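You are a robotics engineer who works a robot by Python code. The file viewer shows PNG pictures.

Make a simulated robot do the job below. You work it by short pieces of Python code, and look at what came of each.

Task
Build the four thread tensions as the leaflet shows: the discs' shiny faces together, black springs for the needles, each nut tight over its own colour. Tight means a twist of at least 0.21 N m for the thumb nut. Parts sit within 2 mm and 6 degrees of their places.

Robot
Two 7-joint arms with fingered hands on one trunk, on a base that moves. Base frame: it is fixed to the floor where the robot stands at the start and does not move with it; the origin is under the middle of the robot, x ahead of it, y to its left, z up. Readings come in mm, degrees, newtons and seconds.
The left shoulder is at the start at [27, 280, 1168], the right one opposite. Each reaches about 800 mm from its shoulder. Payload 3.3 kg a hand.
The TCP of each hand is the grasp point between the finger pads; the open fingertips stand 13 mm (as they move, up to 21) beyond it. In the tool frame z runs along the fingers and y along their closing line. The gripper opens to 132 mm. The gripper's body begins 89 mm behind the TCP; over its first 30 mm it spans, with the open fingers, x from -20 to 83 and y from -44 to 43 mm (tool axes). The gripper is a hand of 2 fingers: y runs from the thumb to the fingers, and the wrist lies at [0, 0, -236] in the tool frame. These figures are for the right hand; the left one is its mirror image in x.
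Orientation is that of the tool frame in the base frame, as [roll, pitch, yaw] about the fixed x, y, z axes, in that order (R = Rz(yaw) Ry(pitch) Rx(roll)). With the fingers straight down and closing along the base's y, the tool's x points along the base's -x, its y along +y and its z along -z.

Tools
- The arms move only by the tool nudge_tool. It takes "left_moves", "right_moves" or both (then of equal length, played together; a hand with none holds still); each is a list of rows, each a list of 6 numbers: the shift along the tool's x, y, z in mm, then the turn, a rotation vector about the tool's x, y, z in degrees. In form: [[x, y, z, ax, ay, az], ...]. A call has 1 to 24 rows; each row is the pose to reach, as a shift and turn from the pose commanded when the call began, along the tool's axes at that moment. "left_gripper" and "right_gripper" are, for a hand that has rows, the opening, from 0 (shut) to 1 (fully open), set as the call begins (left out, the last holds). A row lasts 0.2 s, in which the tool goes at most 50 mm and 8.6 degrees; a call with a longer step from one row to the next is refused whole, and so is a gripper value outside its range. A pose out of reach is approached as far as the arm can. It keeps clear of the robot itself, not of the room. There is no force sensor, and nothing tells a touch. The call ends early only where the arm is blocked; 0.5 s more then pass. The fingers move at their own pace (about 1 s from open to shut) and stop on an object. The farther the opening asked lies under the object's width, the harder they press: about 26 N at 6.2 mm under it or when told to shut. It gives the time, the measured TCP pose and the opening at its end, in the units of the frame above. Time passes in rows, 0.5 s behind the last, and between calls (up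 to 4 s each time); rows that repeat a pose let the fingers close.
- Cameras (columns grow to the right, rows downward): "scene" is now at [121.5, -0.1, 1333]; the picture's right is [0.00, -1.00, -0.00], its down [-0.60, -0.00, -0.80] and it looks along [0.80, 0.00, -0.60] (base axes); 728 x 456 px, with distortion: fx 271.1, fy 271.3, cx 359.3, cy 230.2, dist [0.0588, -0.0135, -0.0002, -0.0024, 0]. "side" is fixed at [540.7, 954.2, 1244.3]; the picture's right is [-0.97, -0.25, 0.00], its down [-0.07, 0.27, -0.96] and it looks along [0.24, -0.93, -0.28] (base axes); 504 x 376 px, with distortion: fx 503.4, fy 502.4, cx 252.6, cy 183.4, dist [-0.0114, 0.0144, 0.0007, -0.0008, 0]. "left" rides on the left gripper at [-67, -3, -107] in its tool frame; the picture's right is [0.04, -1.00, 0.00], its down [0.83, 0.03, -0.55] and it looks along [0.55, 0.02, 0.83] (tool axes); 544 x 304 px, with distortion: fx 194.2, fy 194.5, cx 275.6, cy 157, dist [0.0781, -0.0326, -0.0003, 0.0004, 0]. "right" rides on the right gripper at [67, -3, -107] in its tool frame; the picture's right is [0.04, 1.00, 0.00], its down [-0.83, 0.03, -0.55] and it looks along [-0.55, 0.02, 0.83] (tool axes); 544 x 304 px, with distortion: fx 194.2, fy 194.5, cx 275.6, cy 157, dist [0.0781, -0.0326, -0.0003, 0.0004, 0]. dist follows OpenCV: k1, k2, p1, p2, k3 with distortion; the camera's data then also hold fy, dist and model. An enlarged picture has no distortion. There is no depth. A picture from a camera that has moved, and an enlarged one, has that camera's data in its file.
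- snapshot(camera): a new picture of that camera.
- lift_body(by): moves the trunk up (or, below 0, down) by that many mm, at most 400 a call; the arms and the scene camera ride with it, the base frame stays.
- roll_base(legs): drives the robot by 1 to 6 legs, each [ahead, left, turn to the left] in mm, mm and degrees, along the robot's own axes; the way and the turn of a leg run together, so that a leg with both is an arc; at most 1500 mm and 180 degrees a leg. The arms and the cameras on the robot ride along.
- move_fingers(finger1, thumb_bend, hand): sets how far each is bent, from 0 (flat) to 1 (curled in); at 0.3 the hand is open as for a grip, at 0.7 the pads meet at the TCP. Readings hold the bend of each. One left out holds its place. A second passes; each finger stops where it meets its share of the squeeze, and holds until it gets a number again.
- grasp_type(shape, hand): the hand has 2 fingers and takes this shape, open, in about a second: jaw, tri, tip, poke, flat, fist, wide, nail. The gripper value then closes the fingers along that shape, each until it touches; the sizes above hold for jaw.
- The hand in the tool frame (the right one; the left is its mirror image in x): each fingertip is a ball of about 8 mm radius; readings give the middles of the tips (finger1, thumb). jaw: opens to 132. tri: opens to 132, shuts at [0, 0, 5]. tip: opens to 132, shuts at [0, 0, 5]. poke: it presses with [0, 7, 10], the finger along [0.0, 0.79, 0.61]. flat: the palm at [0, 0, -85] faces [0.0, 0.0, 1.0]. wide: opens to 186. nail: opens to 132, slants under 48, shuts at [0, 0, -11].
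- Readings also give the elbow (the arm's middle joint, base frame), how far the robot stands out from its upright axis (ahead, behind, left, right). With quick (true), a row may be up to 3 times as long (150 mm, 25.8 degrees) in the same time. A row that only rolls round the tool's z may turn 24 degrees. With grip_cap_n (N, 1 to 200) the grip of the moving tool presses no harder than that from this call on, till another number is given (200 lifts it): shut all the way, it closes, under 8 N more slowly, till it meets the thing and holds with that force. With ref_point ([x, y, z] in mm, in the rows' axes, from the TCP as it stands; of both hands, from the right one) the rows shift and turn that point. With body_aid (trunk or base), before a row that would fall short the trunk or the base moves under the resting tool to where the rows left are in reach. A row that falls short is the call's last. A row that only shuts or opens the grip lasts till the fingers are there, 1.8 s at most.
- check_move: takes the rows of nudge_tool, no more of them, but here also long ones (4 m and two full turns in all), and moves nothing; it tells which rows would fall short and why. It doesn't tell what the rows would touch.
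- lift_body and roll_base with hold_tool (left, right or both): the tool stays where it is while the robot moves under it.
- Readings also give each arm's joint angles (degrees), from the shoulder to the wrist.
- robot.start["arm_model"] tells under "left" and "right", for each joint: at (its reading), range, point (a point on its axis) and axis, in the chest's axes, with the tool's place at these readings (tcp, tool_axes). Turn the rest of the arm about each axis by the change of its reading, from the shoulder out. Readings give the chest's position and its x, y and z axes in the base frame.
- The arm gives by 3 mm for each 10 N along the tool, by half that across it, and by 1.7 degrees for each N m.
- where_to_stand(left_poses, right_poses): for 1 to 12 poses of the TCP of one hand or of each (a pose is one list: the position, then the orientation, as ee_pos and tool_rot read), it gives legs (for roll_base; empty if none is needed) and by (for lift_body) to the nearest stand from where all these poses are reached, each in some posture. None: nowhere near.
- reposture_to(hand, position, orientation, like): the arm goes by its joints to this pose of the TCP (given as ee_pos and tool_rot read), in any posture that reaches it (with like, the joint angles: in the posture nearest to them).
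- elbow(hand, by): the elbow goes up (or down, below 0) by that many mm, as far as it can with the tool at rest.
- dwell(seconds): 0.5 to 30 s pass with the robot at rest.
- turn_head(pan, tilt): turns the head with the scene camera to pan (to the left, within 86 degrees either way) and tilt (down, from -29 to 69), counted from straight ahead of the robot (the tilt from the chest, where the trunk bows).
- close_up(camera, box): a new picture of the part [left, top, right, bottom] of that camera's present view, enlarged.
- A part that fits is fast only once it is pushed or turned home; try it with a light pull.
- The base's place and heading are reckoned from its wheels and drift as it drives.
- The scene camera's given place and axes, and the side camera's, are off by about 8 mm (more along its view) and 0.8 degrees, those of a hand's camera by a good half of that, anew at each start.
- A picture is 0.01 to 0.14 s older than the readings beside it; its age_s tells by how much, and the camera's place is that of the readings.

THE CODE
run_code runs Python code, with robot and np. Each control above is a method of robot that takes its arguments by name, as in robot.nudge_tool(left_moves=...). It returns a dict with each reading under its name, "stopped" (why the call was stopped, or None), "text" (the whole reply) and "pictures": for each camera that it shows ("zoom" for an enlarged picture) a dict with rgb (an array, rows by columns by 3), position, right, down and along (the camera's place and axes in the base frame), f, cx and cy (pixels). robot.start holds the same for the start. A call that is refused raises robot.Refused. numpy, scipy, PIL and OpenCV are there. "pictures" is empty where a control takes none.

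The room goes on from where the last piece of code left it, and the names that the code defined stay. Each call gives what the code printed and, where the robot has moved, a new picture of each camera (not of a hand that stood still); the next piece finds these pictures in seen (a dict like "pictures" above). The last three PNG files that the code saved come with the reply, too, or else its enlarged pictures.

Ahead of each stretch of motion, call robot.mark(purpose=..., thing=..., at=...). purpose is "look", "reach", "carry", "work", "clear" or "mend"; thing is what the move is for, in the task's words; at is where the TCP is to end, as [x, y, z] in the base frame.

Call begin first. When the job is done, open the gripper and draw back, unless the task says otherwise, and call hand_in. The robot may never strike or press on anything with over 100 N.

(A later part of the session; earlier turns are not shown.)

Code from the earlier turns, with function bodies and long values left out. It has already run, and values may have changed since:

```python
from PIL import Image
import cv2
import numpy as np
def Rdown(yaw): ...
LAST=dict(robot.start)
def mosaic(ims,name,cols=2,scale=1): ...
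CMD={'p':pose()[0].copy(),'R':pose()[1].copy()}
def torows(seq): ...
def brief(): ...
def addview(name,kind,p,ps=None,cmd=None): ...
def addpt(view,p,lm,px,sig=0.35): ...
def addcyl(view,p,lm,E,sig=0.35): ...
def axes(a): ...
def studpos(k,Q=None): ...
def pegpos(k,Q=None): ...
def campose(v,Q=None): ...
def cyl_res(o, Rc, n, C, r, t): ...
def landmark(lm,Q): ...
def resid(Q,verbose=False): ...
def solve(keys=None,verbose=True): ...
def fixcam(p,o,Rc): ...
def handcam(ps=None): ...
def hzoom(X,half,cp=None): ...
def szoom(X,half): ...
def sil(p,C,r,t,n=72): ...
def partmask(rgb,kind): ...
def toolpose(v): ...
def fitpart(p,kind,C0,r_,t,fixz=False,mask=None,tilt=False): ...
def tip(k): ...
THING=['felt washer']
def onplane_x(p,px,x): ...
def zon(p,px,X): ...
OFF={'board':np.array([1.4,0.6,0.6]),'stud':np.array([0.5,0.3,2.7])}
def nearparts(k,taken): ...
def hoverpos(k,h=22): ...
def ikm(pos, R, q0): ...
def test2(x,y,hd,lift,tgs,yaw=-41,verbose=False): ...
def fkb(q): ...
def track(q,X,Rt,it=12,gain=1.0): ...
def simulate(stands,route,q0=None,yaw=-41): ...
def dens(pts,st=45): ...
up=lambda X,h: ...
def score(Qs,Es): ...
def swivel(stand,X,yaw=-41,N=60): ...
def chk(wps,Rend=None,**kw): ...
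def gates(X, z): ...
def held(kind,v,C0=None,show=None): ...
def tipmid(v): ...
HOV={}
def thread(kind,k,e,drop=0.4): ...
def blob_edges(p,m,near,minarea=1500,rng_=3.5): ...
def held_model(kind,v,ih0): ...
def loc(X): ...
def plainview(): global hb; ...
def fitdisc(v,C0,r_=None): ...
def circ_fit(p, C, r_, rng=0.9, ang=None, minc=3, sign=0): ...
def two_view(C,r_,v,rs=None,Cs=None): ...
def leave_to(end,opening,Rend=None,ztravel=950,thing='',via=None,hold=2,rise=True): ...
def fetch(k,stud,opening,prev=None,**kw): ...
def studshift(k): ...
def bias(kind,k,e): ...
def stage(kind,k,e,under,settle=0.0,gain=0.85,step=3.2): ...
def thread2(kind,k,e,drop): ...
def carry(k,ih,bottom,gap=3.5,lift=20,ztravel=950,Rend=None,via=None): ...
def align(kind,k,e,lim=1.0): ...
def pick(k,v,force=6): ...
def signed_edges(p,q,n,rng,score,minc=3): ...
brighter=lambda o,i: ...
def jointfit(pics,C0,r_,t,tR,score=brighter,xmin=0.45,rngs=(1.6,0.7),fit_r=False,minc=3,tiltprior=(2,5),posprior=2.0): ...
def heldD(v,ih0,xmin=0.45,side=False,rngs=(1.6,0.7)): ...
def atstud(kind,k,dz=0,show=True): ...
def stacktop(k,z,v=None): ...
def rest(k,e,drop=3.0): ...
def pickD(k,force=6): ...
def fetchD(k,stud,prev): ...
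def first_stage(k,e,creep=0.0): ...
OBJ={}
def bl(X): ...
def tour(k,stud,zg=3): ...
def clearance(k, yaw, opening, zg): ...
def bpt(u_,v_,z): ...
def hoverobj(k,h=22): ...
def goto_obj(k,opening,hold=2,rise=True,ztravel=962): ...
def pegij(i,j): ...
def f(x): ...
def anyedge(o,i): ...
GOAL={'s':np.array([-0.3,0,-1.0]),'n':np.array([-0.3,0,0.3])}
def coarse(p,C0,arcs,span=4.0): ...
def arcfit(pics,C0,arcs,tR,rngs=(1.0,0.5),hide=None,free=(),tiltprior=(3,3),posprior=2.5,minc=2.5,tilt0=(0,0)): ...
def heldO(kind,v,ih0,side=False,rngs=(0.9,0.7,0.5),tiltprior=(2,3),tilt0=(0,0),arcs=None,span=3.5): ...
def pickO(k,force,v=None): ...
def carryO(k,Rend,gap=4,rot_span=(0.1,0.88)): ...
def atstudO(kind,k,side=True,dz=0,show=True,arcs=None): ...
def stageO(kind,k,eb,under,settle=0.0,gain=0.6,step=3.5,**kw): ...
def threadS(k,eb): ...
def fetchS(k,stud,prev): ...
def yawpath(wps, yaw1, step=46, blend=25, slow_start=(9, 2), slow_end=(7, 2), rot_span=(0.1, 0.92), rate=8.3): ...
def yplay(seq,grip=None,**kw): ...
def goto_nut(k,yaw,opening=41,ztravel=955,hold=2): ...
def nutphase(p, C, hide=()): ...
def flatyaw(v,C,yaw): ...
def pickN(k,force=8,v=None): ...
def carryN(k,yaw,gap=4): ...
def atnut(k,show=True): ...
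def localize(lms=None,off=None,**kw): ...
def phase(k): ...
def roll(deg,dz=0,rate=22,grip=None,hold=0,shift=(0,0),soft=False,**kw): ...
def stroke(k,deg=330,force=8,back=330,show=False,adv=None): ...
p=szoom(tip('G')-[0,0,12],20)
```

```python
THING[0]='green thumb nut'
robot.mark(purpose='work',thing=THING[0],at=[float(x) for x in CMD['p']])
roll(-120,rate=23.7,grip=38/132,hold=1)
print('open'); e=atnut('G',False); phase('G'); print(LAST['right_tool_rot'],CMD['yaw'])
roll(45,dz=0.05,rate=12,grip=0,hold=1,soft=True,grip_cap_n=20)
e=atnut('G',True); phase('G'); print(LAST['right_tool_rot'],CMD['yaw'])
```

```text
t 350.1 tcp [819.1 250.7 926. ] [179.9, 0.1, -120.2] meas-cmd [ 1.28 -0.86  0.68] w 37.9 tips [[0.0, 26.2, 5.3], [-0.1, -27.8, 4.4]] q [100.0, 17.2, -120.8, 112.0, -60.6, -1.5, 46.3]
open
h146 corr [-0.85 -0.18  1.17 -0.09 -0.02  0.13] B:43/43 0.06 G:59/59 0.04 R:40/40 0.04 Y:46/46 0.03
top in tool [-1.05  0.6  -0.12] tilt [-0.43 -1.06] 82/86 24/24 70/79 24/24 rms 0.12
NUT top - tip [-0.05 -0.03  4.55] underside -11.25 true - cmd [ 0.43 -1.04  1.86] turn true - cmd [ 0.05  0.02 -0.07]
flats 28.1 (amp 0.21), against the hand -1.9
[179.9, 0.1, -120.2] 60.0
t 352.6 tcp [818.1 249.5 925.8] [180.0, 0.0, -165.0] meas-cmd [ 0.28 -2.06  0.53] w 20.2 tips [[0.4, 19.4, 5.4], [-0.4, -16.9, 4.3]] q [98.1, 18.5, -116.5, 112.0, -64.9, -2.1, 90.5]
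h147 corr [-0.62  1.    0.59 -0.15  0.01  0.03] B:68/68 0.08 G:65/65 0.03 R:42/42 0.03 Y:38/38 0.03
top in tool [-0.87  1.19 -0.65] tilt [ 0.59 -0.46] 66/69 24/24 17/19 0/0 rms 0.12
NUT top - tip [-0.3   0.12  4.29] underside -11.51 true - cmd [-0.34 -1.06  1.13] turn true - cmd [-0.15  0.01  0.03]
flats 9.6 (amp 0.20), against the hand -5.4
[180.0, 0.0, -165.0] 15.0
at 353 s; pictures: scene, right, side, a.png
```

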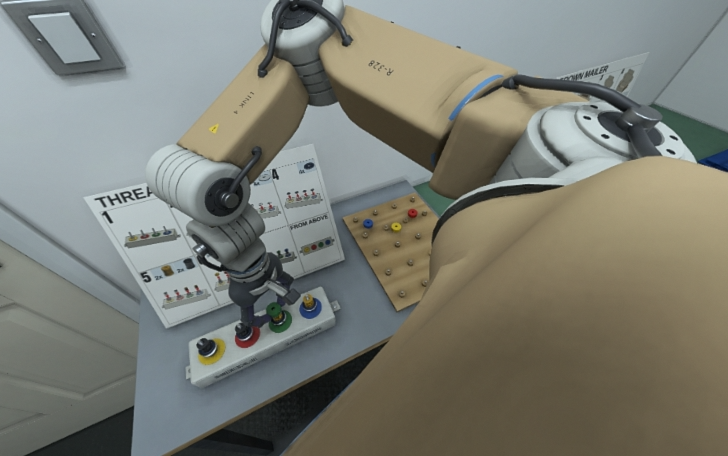

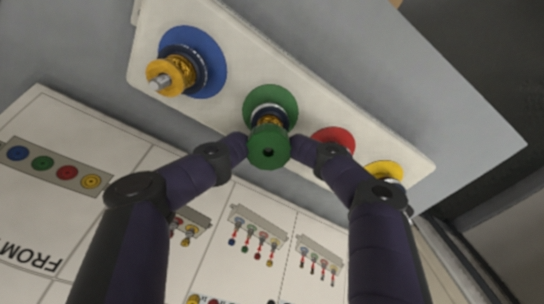

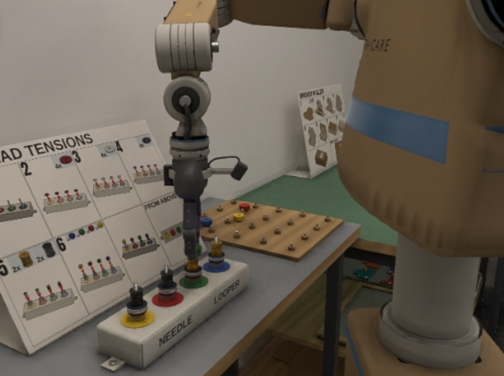

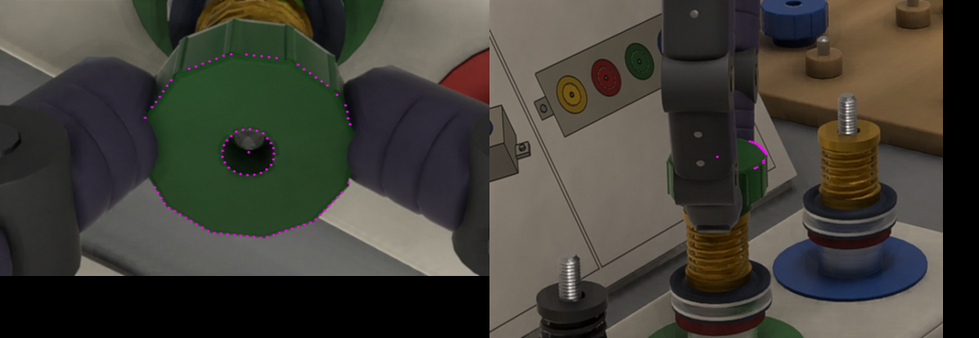

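```python
robot.mark(purpose='work',thing=THING[0],at=[float(x) for x in CMD['p']])
roll(14,dz=0.03,rate=7)
e=atnut('G',True); phase('G'); print(LAST['right_tool_rot'],CMD['yaw'])
print(LAST['text'])
```

```text
t 353.4 tcp [818.4 249.7 925.6] [179.9, 0.1, -178.7] meas-cmd [ 0.58 -1.86  0.36] w 20.2 tips [[0.4, 19.4, 5.4], [-0.4, -16.9, 4.3]] q [96.8, 19.2, -114.8, 112.0, -66.5, -2.9, 103.8]
h148 corr [-0.58  1.14  0.68 -0.07 -0.01  0.56] B:67/67 0.04 G:59/59 0.03 R:50/50 0.04 Y:66/66 0.04
top in tool [-0.24  1.08 -0.91] tilt [ 0.32 -0.01] 65/68 24/24 27/32 4/8 rms 0.12
NUT top - tip [-0.29  0.18  4.44] underside -11.36 true - cmd [-0.   -0.72  1.04] turn true - cmd [ 0.03 -0.11  0.86]
flats 0.2 (amp 0.19), against the hand -0.8
[179.9, 0.1, -178.7] 1.0
time_s: 0.0
left_ee_pos: [386.0, 136.3, 1006.5]
left_tool_rot: [180.0, 0.0, 179.9]
left_width: 132.3
left_shape: jaw
left_bend: [0.3, 0.3]
left_fingertips: [[0.2, 74.0, 5.6], [-0.4, -74.9, 6.2]]
left_joint angles: [126.5, 12.3, -107.1, 95.9, -77.4, 32.4, -97.9]
left_elbow: [268.8, 314.8, 1324.1]
right_ee_pos: [371.9, -171.1, 1072.5]
right_tool_rot: [-179.9, 0.0, -180.0]
right_width: 131.7
right_shape: jaw
right_bend: [0.3, 0.3]
right_fingertips: [[-0.3, 73.2, 5.5], [-0.3, -74.1, 5.0]]
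right_joint angles: [136.1, 17.4, -106.5, 96.8, -83.7, 41.1, 75.5]
right_elbow: [234.8, -341.4, 1362.9]
trunk travel left (down, up): [-450.0, 311.0]
robot x, y, heading: [0.8, 0.5, 0.2]
stands out: [478.0, 280.0, 376.0, 405.0]
chest position: [11.0, -0.1, 1168.6]
chest axes: [[0.9993, 0.0, -0.0372], [0.0, 1.0, 0.0002], [0.0372, -0.0002, 0.9993]]
head pan, tilt: [0.1, 36.3]
at 353 s; pictures: scene, right, side, a.png
```

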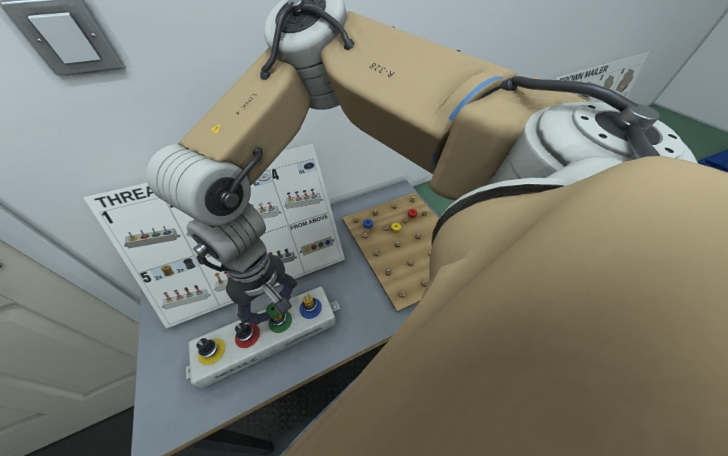

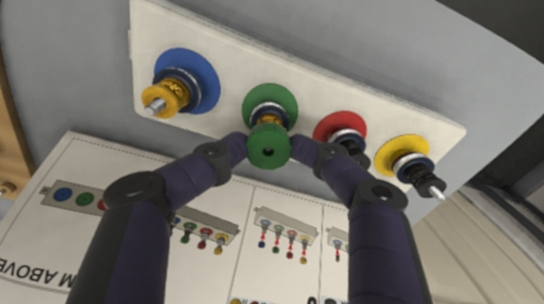

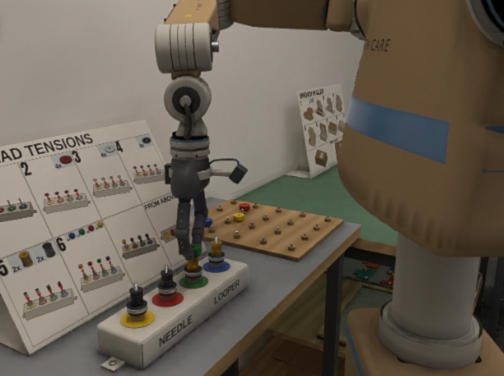

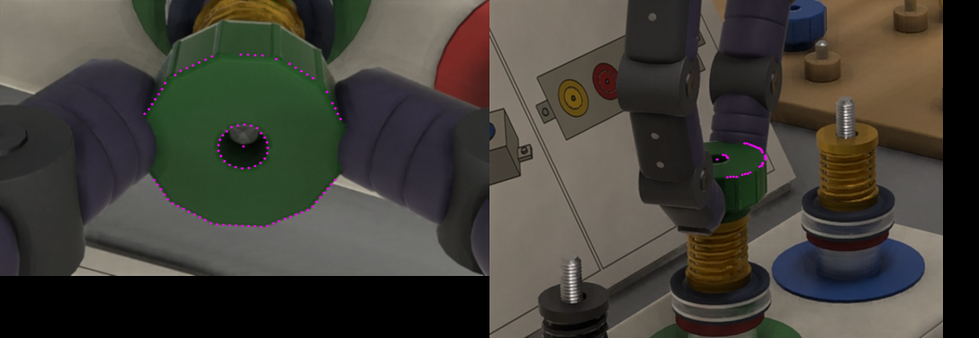

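```python
for _ in range(2):
    e=atnut('G',False); phase('G')
robot.mark(purpose='clear',thing=THING[0],at=[float(x) for x in CMD['p']])
yplay([(CMD['p'].copy(),CMD['yaw'])],grip=41/132)
e=atnut('G',True); phase('G'); print(LAST['right_tool_rot'],CMD['yaw'])
```

```text
h149 corr [-0.58  1.14  0.67 -0.07 -0.01  0.56] B:67/67 0.04 G:62/62 0.03 R:50/50 0.04 Y:66/66 0.04
top in tool [-0.24  1.09 -0.87] tilt [ 0.42 -0.1 ] 64/66 24/24 30/32 4/8 rms 0.13
NUT top - tip [-0.29  0.17  4.41] underside -11.39 true - cmd [-0.01 -0.72  1.04] turn true - cmd [ 0.03 -0.11  0.86]
flats 0.3 (amp 0.19), against the hand -0.7
h150 corr [-0.58  1.14  0.68 -0.07 -0.01  0.56] B:67/67 0.04 G:62/62 0.03 R:50/50 0.04 Y:66/66 0.03
top in tool [-0.22  1.08 -0.91] tilt [0.13 0.05] 62/67 24/24 26/32 4/8 rms 0.12
NUT top - tip [-0.3   0.17  4.45] underside -11.35 true - cmd [-0.   -0.72  1.04] turn true - cmd [ 0.03 -0.1   0.86]
flats 0.2 (amp 0.19), against the hand -0.8
t 354.5 tcp [818.1 249.7 925.7] [179.9, 0.1, -179.1] meas-cmd [ 0.28 -1.86  0.46] w 41.2 tips [[0.1, 29.5, 5.4], [-0.4, -29.0, 5.7]] q [96.8, 19.2, -114.8, 112.1, -66.6, -2.9, 104.3]
h151 corr [-0.55  1.19  0.55 -0.07  0.01  0.05] B:66/66 0.07 G:47/47 0.03 R:47/47 0.03 Y:58/58 0.03
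top in tool [-0.48  0.99 -1.17] tilt [-0.31  0.55] 75/84 24/24 44/53 22/24 rms 0.12
NUT top - tip [-0.3   0.12  4.68] underside -11.12 true - cmd [-0.27 -0.68  1.01] turn true - cmd [ 0.03 -0.09 -0.05]
flats 1.4 (amp 0.19), against the hand 0.4
[179.9, 0.1, -179.1] 1.0
at 355 s; pictures: scene, right, side, a.png
```

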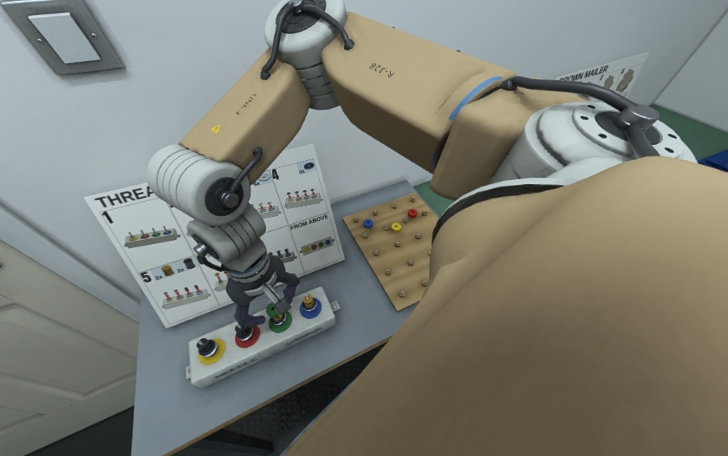

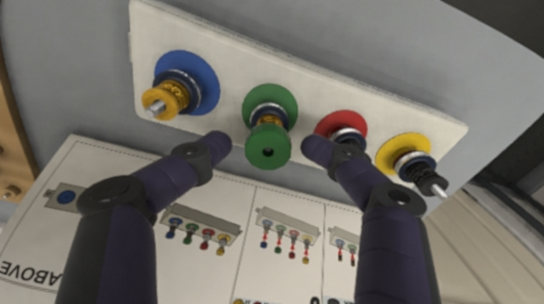

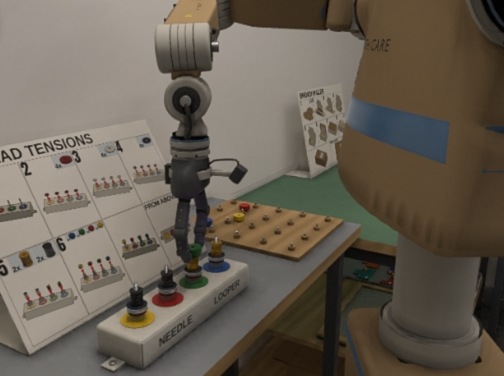

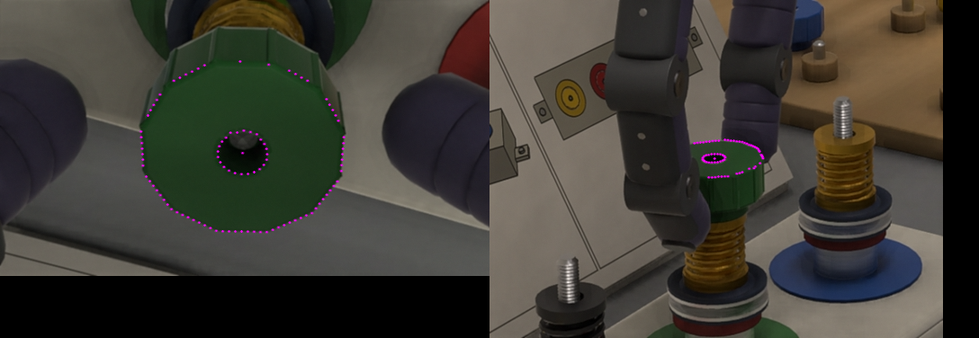

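```python
robot.mark(purpose='work',thing=THING[0],at=[float(x) for x in CMD['p']])
roll(8,rate=4,grip=0,hold=1,grip_cap_n=26)
e=atnut('G',True); phase('G'); print(LAST['right_tool_rot'],CMD['yaw'])
```

```text
t 356.1 tcp [818.6 249.6 926.1] [-179.9, -0.1, 173.4] meas-cmd [ 0.78 -1.96  0.86] w 21.6 tips [[-0.1, 19.8, 4.4], [-0.5, -17.4, 4.7]] q [96.1, 19.2, -113.8, 111.6, -67.6, -2.9, 111.4]
h152 corr [-0.95  1.45 -0.36 -0.08 -0.01  0.74] B:66/66 0.04 G:56/56 0.04 R:54/54 0.04 Y:66/66 0.04
top in tool [-0.33  0.93 -1.46] tilt [-0.2   0.33] 67/71 24/24 36/40 16/20 rms 0.13
NUT top - tip [-0.23  0.18  4.46] underside -11.34 true - cmd [-0.17 -0.52  0.51] turn true - cmd [-0.17  0.1   1.14]
flats 29.6 (amp 0.20), against the hand 6.6
[-179.9, -0.1, 173.4] -7.0
at 356 s; pictures: scene, right, side, a.png
```

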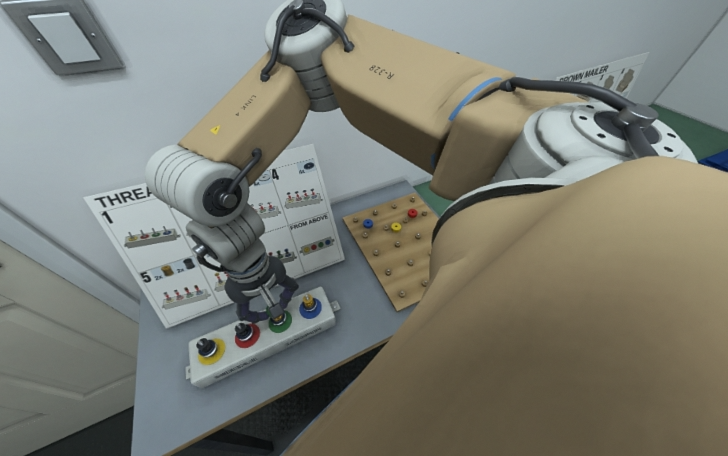

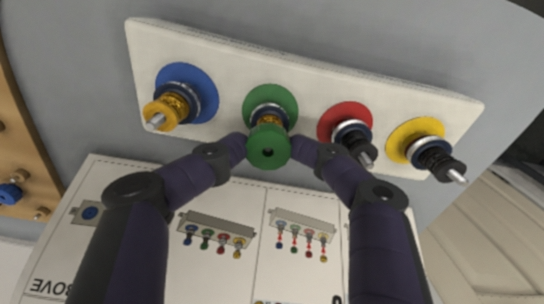

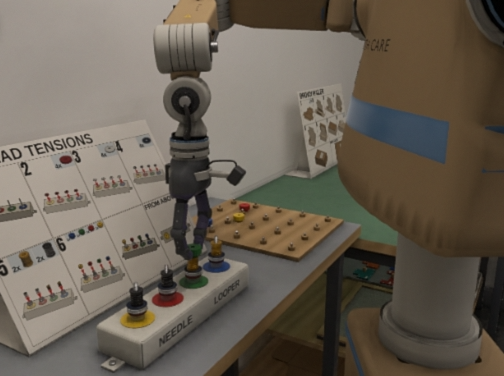

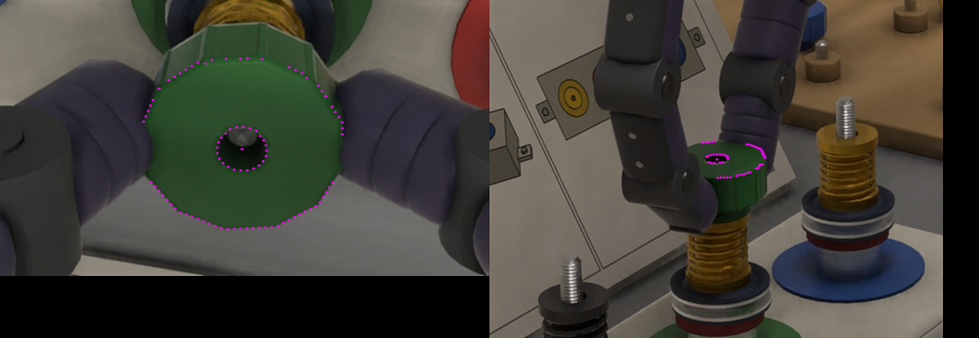

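```python
THING[0]='blue thumb nut'
goto_nut('nB',162,opening=41)
v=plainview()
C,tl,ims=heldO('n',v,CMD['R'].T@(OBJ['nB']-CMD['p']-OFF['board']),tiltprior=(.3,.3),span=4.5); y=flatyaw(v,C,CMD['yaw'])
print([(a,clearance('nB',y+a,41,4.2)) for a in (-30,0,30)])
mosaic(ims,'a.png')
```

```text
t 363.5 tcp [913.8 -84.8 868.1] [-179.7, -0.1, -18.3] meas-cmd [ 0.47 -0.96 -0.7 ] w 40.5 tips [[-0.1, 28.3, 4.7], [-0.4, -28.7, 5.3]] q [92.1, 66.1, -124.0, 85.0, -57.3, 3.4, -127.8]
top in tool [-2.26  0.5  24.95] tilt [0.11 0.57] 78/92 12/23 rms 0.13
flats at 7.4 amp 0.19 -> yaw 157.4
[(-30, np.float64(1.5357257485531015)), (0, np.float64(14.77257275826496)), (30, np.float64(4.722319008408544))]
at 363 s; pictures: scene, right, side, a.png
```

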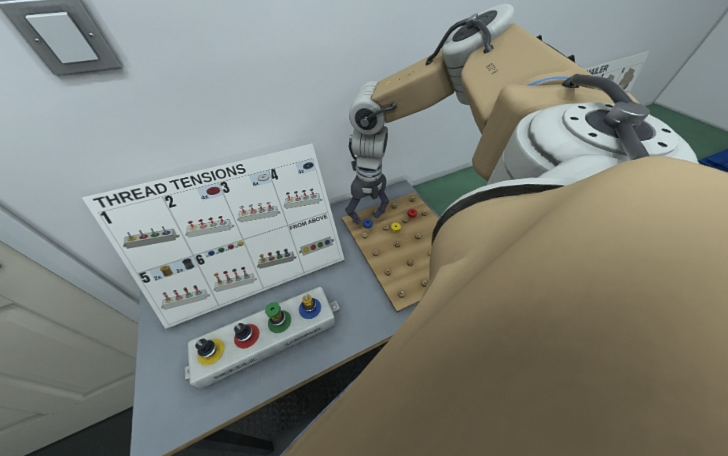

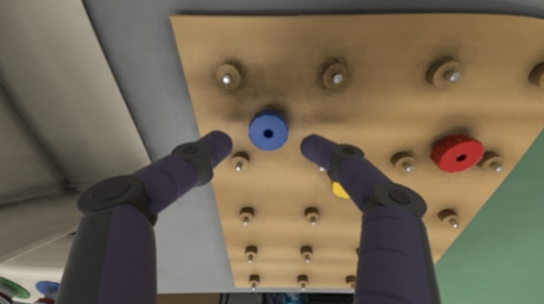

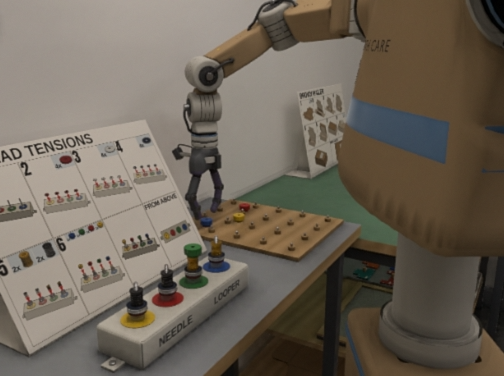

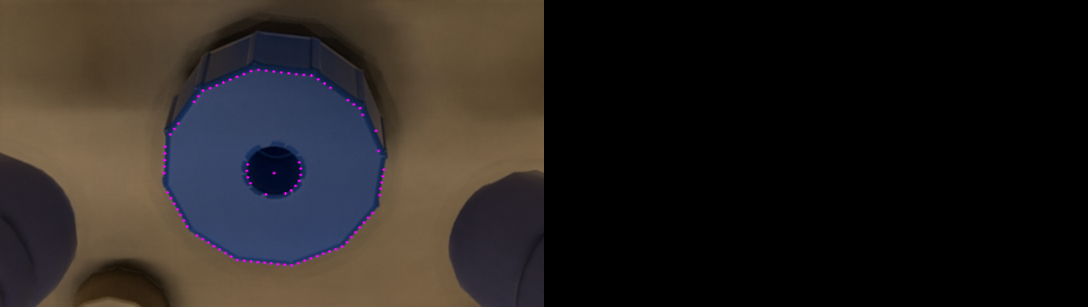

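```python
ih,tl,ims=pickN('nB',8,v=v); print(ih,tl,HOV['ib'],GOAL['n']); mosaic(ims,'a.png')
```

```text
top in tool [-2.25  0.5  24.94] tilt [0.12 0.56] 80/92 12/23 rms 0.14
flats at 7.3 amp 0.19 -> yaw 157.3
yaw 157.32890268042274 clearance 14.724363263068796
t 364.9 tcp [912.  -85.5 845. ] [-179.8, 0.1, -22.6] meas-cmd [ 0.4  -1.83  0.34] w 40.5 tips [[-0.1, 28.3, 4.7], [-0.4, -28.7, 5.3]] q [87.3, 64.3, -123.6, 82.2, -53.4, 3.4, -123.8]
top in tool [ 0.81  0.12 -0.57] tilt [ 0.02 -0.15] 78/85 23/23 rms 0.11
t 365.7 tcp [912.9 -86.  843.8] [-179.8, 0.1, -22.6] meas-cmd [ 0.73 -1.98 -1.95] w 40.5 tips [[-0.1, 28.3, 4.7], [-0.4, -28.7, 5.3]] q [87.4, 64.4, -123.6, 82.1, -53.6, 3.5, -124.0]
top in tool [-1.03 -0.18  1.73] tilt [0.14 0.59] 73/92 17/24 rms 0.13
t 366.3 tcp [912.3 -86.2 845.2] [-179.8, 0.1, -22.6] meas-cmd [ 0.84 -2.63  0.19] w 40.5 tips [[-0.1, 28.3, 4.7], [-0.4, -28.7, 5.3]] q [87.3, 64.5, -123.6, 82.4, -53.5, 3.3, -123.9]
t 367.7 tcp [912.3 -86.2 845.1] [-179.8, 0.1, -22.6] meas-cmd [ 0.84 -2.63  0.09] w 22.9 tips [[0.0, 19.0, 4.9], [0.0, -19.4, 3.5]] q [87.3, 64.5, -123.6, 82.4, -53.5, 3.3, -123.9]
top in tool [ 1.84  0.71 -1.48] tilt [ 0.35 -0.29] 65/75 21/23 rms 0.10
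[ 1.84  0.71 -1.48] [ 0.35 -0.29] [ 1.78  0.67 14.32] [0.  0.  0.8]
at 368 s; pictures: scene, right, side, a.png
```

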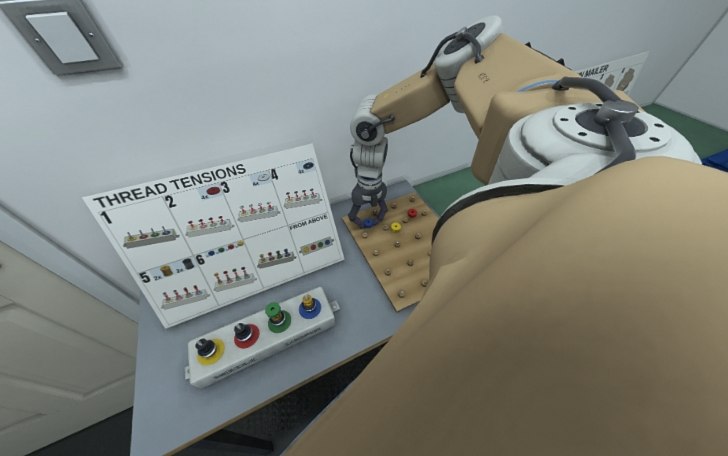

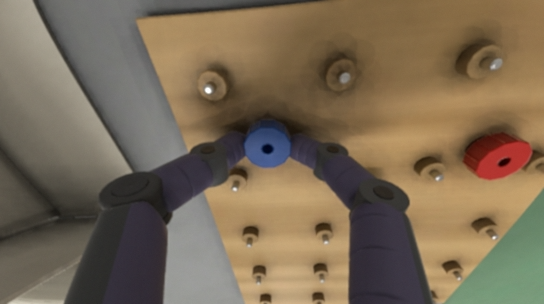

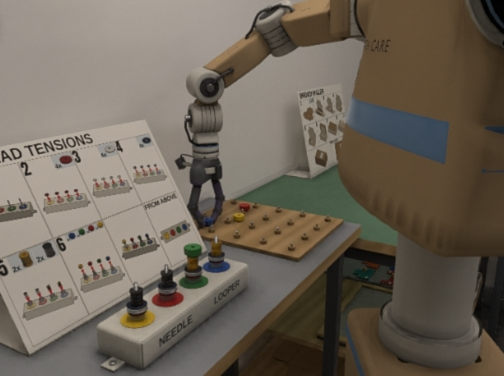

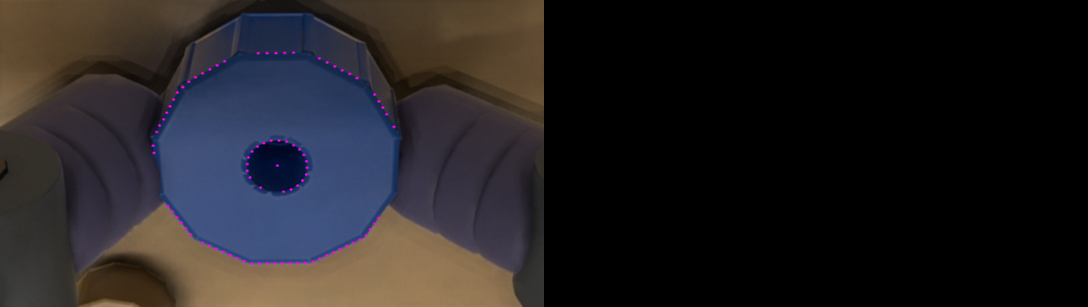

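```python
HOV['ib']=np.array([0.9,0.6,15.4]); HOV['ih']=np.array([0.9,0.6,-0.4])
carryN('B',264)
e=atnut('B',True); print(HOV['ih'])
```

```text
t 371.8 tcp [799.9 187.5 941.4] [179.9, -0.3, 83.9] meas-cmd [ 0.03 -0.44  1.36] w 22.0 tips [[0.0, 19.0, 4.9], [0.0, -19.4, 3.5]] q [99.2, 31.8, -114.7, 126.5, -69.3, -5.9, -157.7]
h157 corr [ 0.46  0.88  0.76 -0.   -0.   -0.01] B:65/65 0.03 G:12/12 0.18
top in tool [ 1.37  0.8  -0.72] tilt [0.51 1.01] 57/74 24/24 64/70 24/24 rms 0.12
NUT top - tip [ 1.05  1.15 20.15] underside 4.35 true - cmd [0.5  0.44 2.12] turn true - cmd [ 0.29 -0.13 -0.11]
[ 1.37  0.8  -0.72]
at 372 s; pictures: scene, right, side, a.png
```

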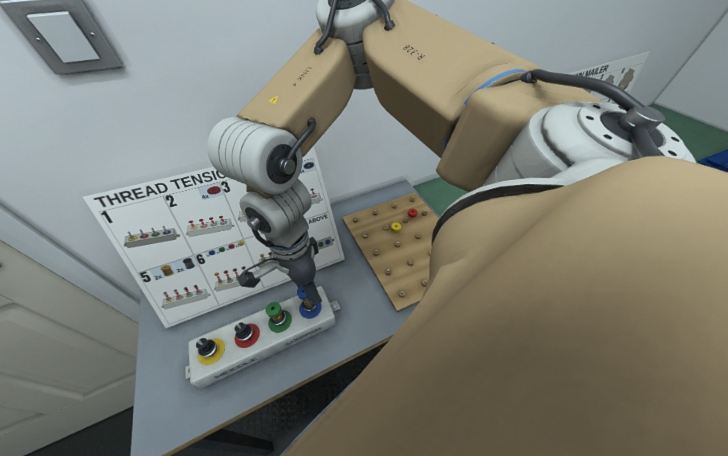

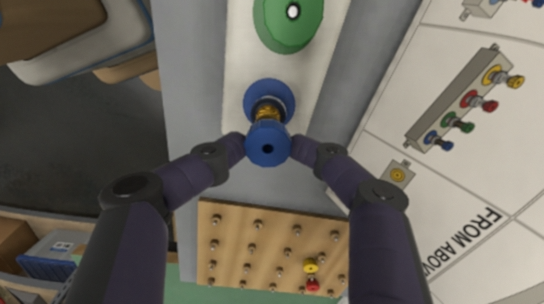

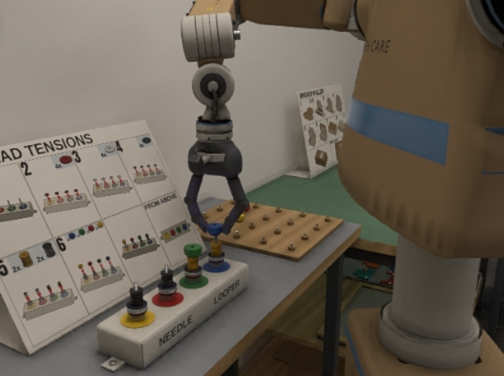

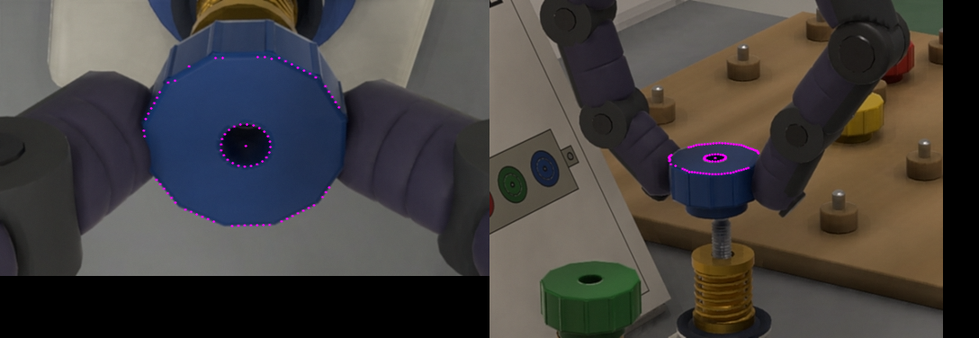

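```python
p0=CMD['p'].copy(); y=CMD['yaw']; tl=HOV.get('bot')
eb=HOV['bot']-tip('B'); print('bottom',eb)
d=np.array([-0.5*(e[0]+eb[0]),-0.5*(e[1]+eb[1]),-2.8])
robot.mark(purpose='carry',thing=THING[0],at=[float(x) for x in p0+d+[0,0,-10.5]])
yplay([(p0+d*[1,1,.6],y),(p0+d,y)])
e=atnut('B',True); print(HOV['bot']-tip('B'))
```

```text
bottom [0.94 1.45 4.35]
t 372.7 tcp [799.2 183.7 938. ] [179.9, -0.3, 83.9] meas-cmd [ 0.33 -2.94  0.76] w 22.0 tips [[0.0, 19.0, 4.9], [0.0, -19.4, 3.5]] q [98.8, 32.0, -114.9, 126.6, -69.2, -6.5, -157.7]
h158 corr [-0.18  2.99  1.29  0.01 -0.   -0.07] B:71/71 0.02 G:11/11 0.13
top in tool [ 1.32  0.8  -0.59] tilt [0.35 1.11] 53/71 24/24 64/70 24/24 rms 0.11
NUT top - tip [-0.31 -0.58 17.15] underside 1.35 true - cmd [0.14 0.05 2.05] turn true - cmd [ 0.29 -0.13 -0.17]
[-0.37 -0.27  1.36]
at 373 s; pictures: scene, side, a.png
```

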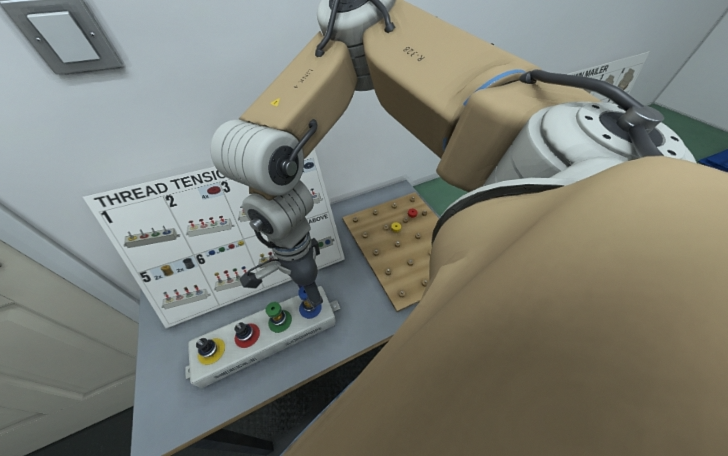

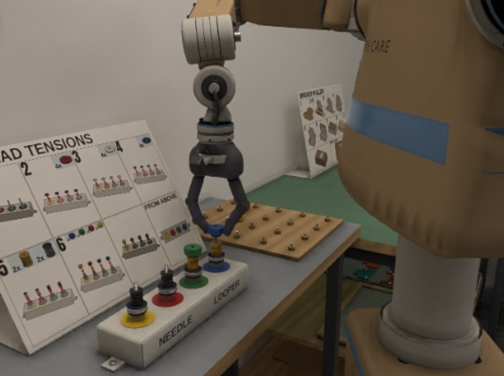

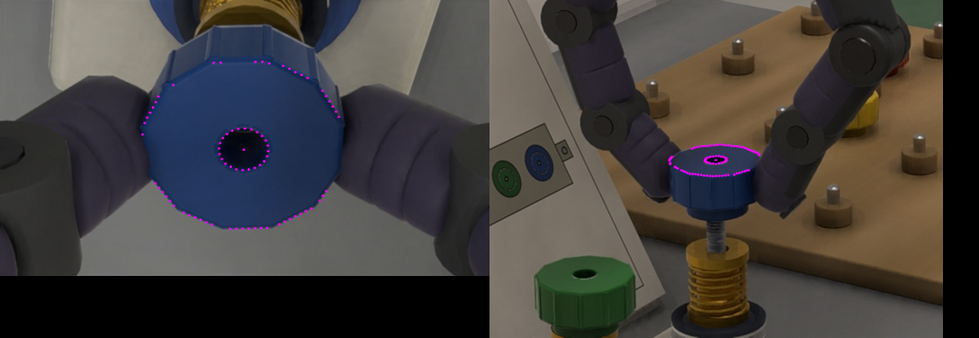

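```python
p0=CMD['p'].copy(); y=CMD['yaw']
d=np.array([0.25,0.3,-10.2])
robot.mark(purpose='carry',thing=THING[0],at=[float(x) for x in p0+d])
yplay([(p0+d*[1,1,s],y) for s in (0.22,0.5,0.78,1)])
e=atnut('B',True); phase('B')
```

```text
t 373.8 tcp [800.5 184.9 928.5] [179.9, -0.3, 83.9] meas-cmd [ 1.38 -2.04  1.46] w 22.0 tips [[0.0, 19.0, 4.9], [0.0, -19.4, 3.5]] q [97.3, 31.6, -115.4, 125.3, -68.6, -7.8, -158.7]
h159 corr [-0.83  2.27  1.68 -0.   -0.   -0.01] B:68/68 0.02 G:8/8 0.13
top in tool [ 0.98  0.5  -1.02] tilt [-0.13  1.3 ] 52/74 24/24 58/67 24/24 rms 0.11
NUT top - tip [ 0.01 -0.42  8.46] underside -7.34 true - cmd [0.54 0.23 3.14] turn true - cmd [ 0.29 -0.13 -0.11]
flats 27.1 (amp 0.18), against the hand 3.1
at 374 s; pictures: scene, right, side, a.png
```

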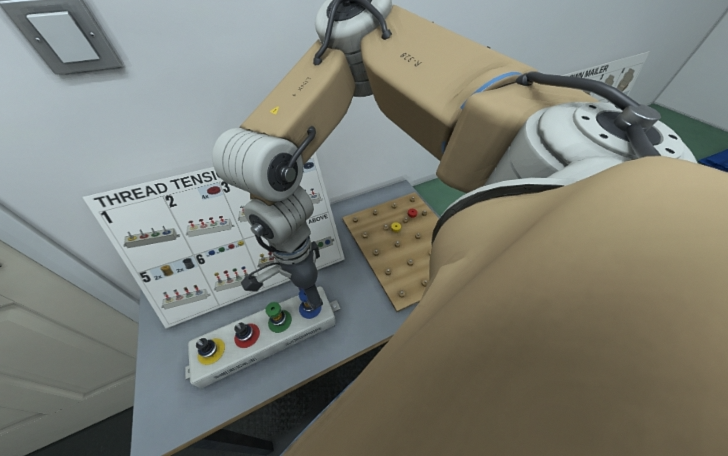

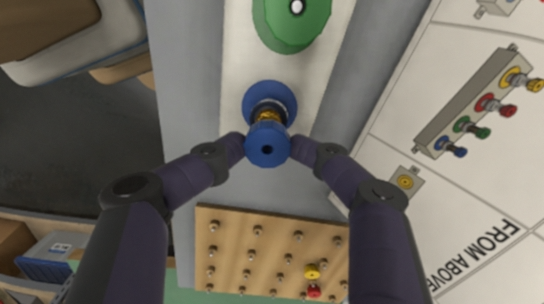

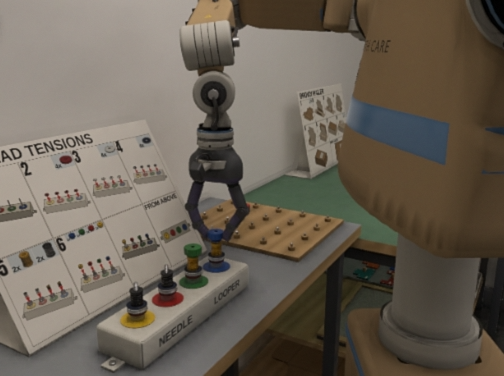

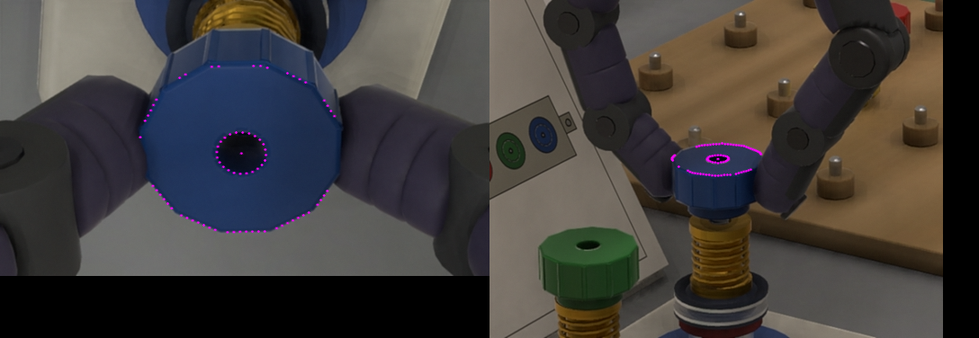

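```python
def firststroke(k,deg=324,dz=1.0):
    ih=np.r_[HOV['ih'][:2],0]; p0=CMD['p'].copy(); y0=CMD['yaw']; A=p0+CMD['R']@ih
    n=int(np.ceil((deg-10)/23.7)); fr=np.r_[np.arange(1,n+1)/n*(deg-10),deg-2,deg]/deg
    seq=[(A-Rdown(y0-deg*a)@ih+[0,0,-dz*a],y0-deg*a) for a in fr]
    robot.mark(purpose='work',thing=THING[0],at=[float(x) for x in seq[-1][0]])
    yplay(seq); e=atnut(k,True); phase(k); return e
ZS={'B':[(0,e[2])]}
e=firststroke('B'); ZS['B'].append((324,e[2]))
```

```text
t 377.4 tcp [801.1 185.2 927.3] [-179.8, 0.1, 119.6] meas-cmd [ 1.32 -1.56  1.26] w 22.5 tips [[0.0, 19.0, 4.9], [0.2, -18.0, 3.2]] q [93.8, 32.4, -111.3, 124.3, -72.2, -8.6, 164.6]
h160 corr [-0.75  2.07  1.44 -0.02 -0.01  0.16] B:67/67 0.04 G:56/56 0.05
top in tool [ 1.26  0.61 -1.76] tilt [-0.31  1.17] 54/70 24/24 70/72 22/24 rms 0.11
NUT top - tip [-0.    0.16  7.76] underside -8.04 true - cmd [0.57 0.5  2.7 ] turn true - cmd [-0.21  0.11 -0.24]
flats 5.2 (amp 0.20), against the hand 5.2
at 377 s; pictures: scene, right, side, a.png
```

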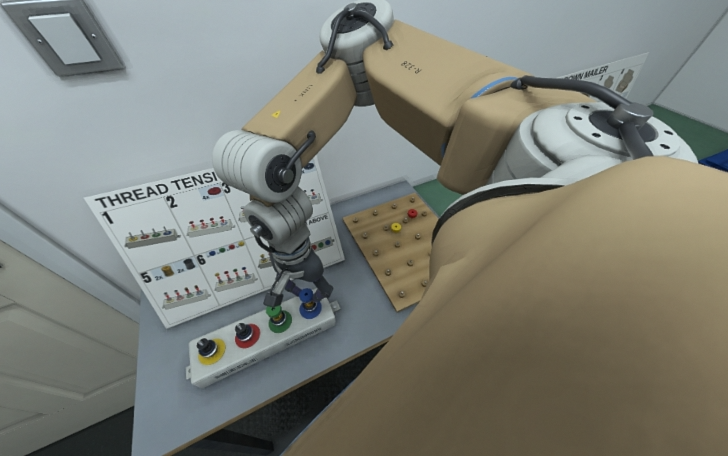

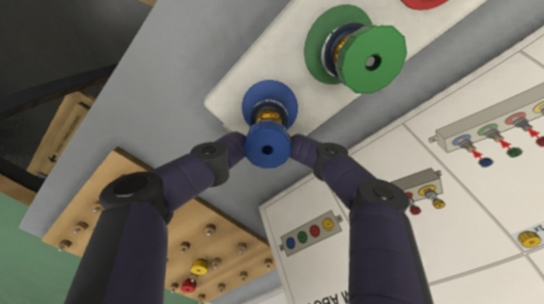

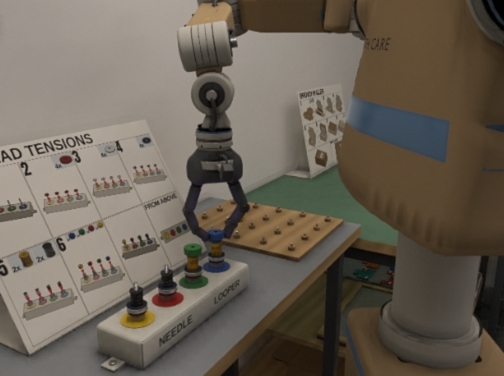

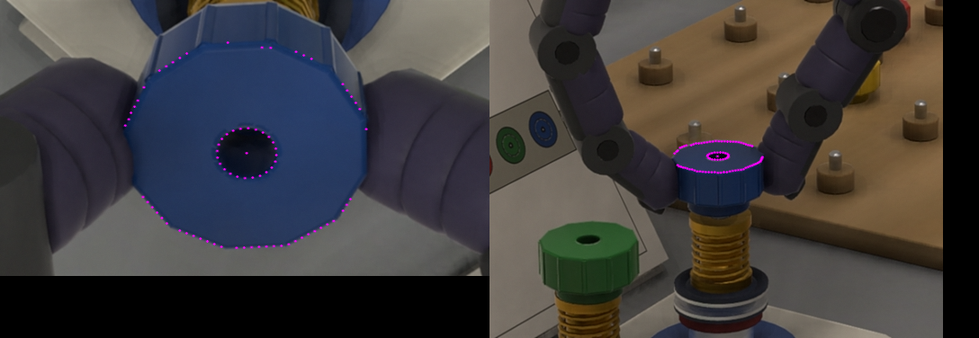

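```python
def stroke2(k,deg=330,force=8,back=330,show=False,centre=None,adv=None):
    up_=float(np.clip(-0.4-HOV['ih'][2],-1,1)) if abs(HOV['ih'][2]+0.4)>0.5 else 0; adv=deg/380 if adv is None else adv
    sh=(0,0) if centre is None else tuple(tip(k)[:2]-np.array(centre)-CMD['p'][:2])
    robot.mark(purpose='work',thing=THING[0],at=[float(x) for x in CMD['p']+[sh[0],sh[1],up_-adv]])
    roll(-back,dz=-up_,rate=23.8,grip=38/132,hold=1,shift=sh)
    roll(deg,dz=adv,rate=23.7,grip=0,hold=1,soft=True,grip_cap_n=force)
    e=atnut(k,show); phase(k); ZS[k].append((ZS[k][-1][0]+deg,e[2])); return e
print(HOV['ih'],CMD)
e=stroke2('B',deg=330,back=332,centre=(0.4,0.3),show=True)
```

```text
[ 1.26  0.61 -1.76] {'p': array([799.78, 186.76, 926.04]), 'R': array([[-0.5 ,  0.87,  0.  ],
       [ 0.87,  0.5 ,  0.  ],
       [ 0.  ,  0.  , -1.  ]]), 'yaw': np.float64(-60.0)}
t 381.7 tcp [800.5 187.4 928.3] [180.0, -0.2, 91.9] meas-cmd [ 0.64 -0.81  1.26] w 39.1 tips [[-0.1, 27.2, 4.6], [0.0, -27.5, 3.9]] q [105.4, 26.6, -128.6, 125.3, -56.0, -6.5, -165.6]
t 386.0 tcp [800.4 187.7 927. ] [179.8, 0.2, 121.8] meas-cmd [ 0.54 -0.51  0.83] w 24.3 tips [[-0.1, 18.0, 5.2], [0.2, -18.7, 4.3]] q [93.2, 31.9, -111.3, 123.9, -72.2, -9.2, 162.6]
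h161 corr [-0.33  0.97  0.46 -0.04 -0.01  0.09] B:64/64 0.04 G:57/57 0.05
top in tool [-0.   -0.01 -2.22] tilt [-0.25  1.17] 57/71 24/24 64/73 24/24 rms 0.12
NUT top - tip [-0.21  0.16  6.94] underside -8.86 true - cmd [0.21 0.46 1.29] turn true - cmd [-0.11 -0.28 -0.11]
flats 23.0 (amp 0.20), against the hand -9.0
at 386 s; pictures: scene, side, a.png
```

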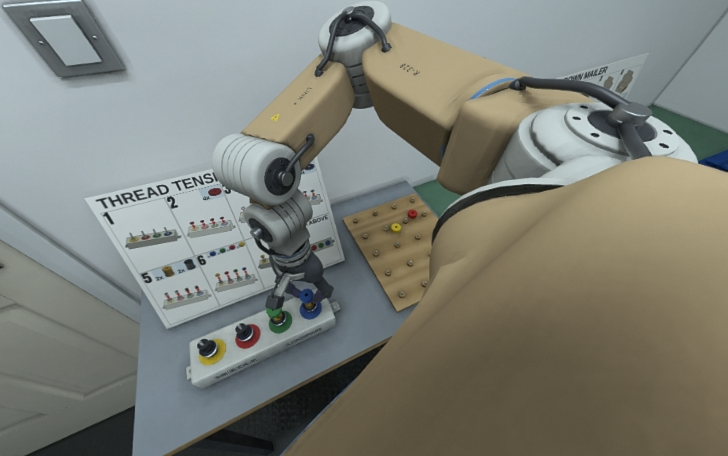

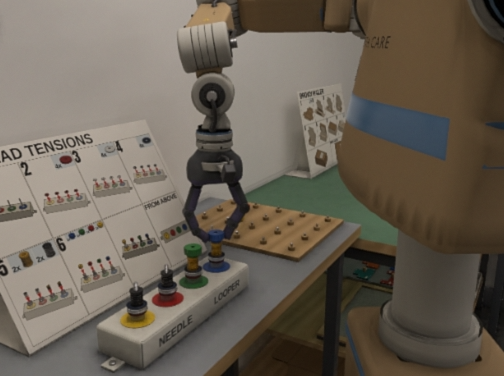

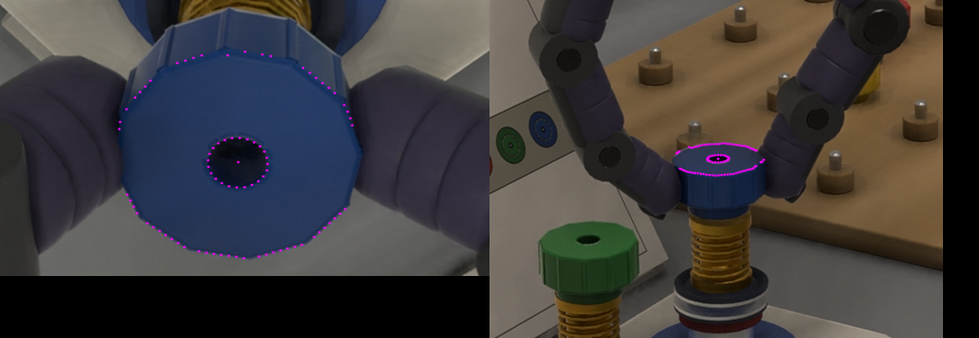

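```python
def squarestart(ph,ymax):
    # the greatest yaw up to ymax at which the pads meet two flats (within 4 degrees)
    y=ymax-((ymax-ph)%30)
    return ymax if ymax-y>26 else min(ymax,y+3)
def stroke3(k,ymax=273,yend=-62,force=8,show=False,centre=None,ph=None):
    ph=phase(k) if ph is None else ph; ys=squarestart(ph,ymax)
    return stroke2(k,deg=ys-yend,back=ys-CMD['yaw'],force=force,show=show,centre=centre)
e=stroke3('B')
if e[2]>5.7: e=stroke3('B',show=True)
print(ZS['B'],[z+a/360 for a,z in ZS['B']])
```

```text
flats 23.0 (amp 0.20), against the hand -9.0
t 390.1 tcp [800.5 187.5 927.4] [-179.9, 0.0, 85.9] meas-cmd [ 0.64 -0.71  0.23] w 38.3 tips [[-0.1, 26.9, 5.3], [0.1, -28.5, 4.7]] q [105.3, 26.9, -127.5, 125.2, -57.2, -5.7, -159.5]
t 394.7 tcp [800.9 187.4 926.2] [180.0, 0.2, 117.7] meas-cmd [ 1.04 -0.81 -0.11] w 21.2 tips [[-0.6, 19.0, 5.2], [0.6, -19.0, 4.8]] q [93.5, 32.1, -111.4, 124.0, -72.0, -8.8, 166.6]
h162 corr [-1.48  1.51  1.39 -0.02 -0.    0.13] B:67/67 0.04 G:50/50 0.04
top in tool [-0.39  0.54 -1.31] tilt [-0.44  0.81] 62/75 24/24 71/76 24/24 rms 0.12
NUT top - tip [-0.19  0.31  6.16] underside -9.64 true - cmd [-0.44  0.7   1.28] turn true - cmd [-0.2  -0.1  -0.17]
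flats 29.1 (amp 0.20), against the hand 1.1
flats 29.1 (amp 0.20), against the hand 1.1
t 399.0 tcp [799.7 187.2 928.6] [179.9, 0.0, 92.2] meas-cmd [-0.16 -1.01  1.38] w 37.1 tips [[-0.3, 27.3, 4.6], [-0.4, -27.8, 4.6]] q [104.5, 26.6, -127.9, 125.0, -56.9, -6.8, -165.8]
t 403.3 tcp [799.8 187.5 925.9] [179.8, -0.2, 117.8] meas-cmd [-0.06 -0.71 -0.44] w 22.3 tips [[-1.2, 19.0, 5.3], [0.5, -18.9, 4.8]] q [92.5, 32.8, -110.3, 124.2, -72.7, -9.5, 166.1]
h163 corr [-0.23  0.79  1.99 -0.05  0.    0.14] B:68/68 0.04 G:51/51 0.05
top in tool [ 0.22  0.66 -0.08] tilt [-0.4   0.56] 65/71 24/24 61/74 24/24 rms 0.12
NUT top - tip [-0.21  0.29  5.24] underside -10.56 true - cmd [-0.29  0.09  1.56] turn true - cmd [ 0.22 -0.08 -0.06]
flats 24.5 (amp 0.19), against the hand -3.5
[(0, np.float64(8.463258523505601)), (324, np.float64(7.755366159217147)), (654, np.float64(6.93755281537608)), (np.float64(982.0445170355932), np.float64(6.158947385027204)), (np.float64(1316.1784318627617), np.float64(5.23883641772386))] [np.float64(8.463258523505601), np.float64(8.655366159217147), np.float64(8.754219482042746), np.float64(8.886848821237185), np.float64(8.894887617342643)]
at 403 s; pictures: scene, right, side, a.png
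```

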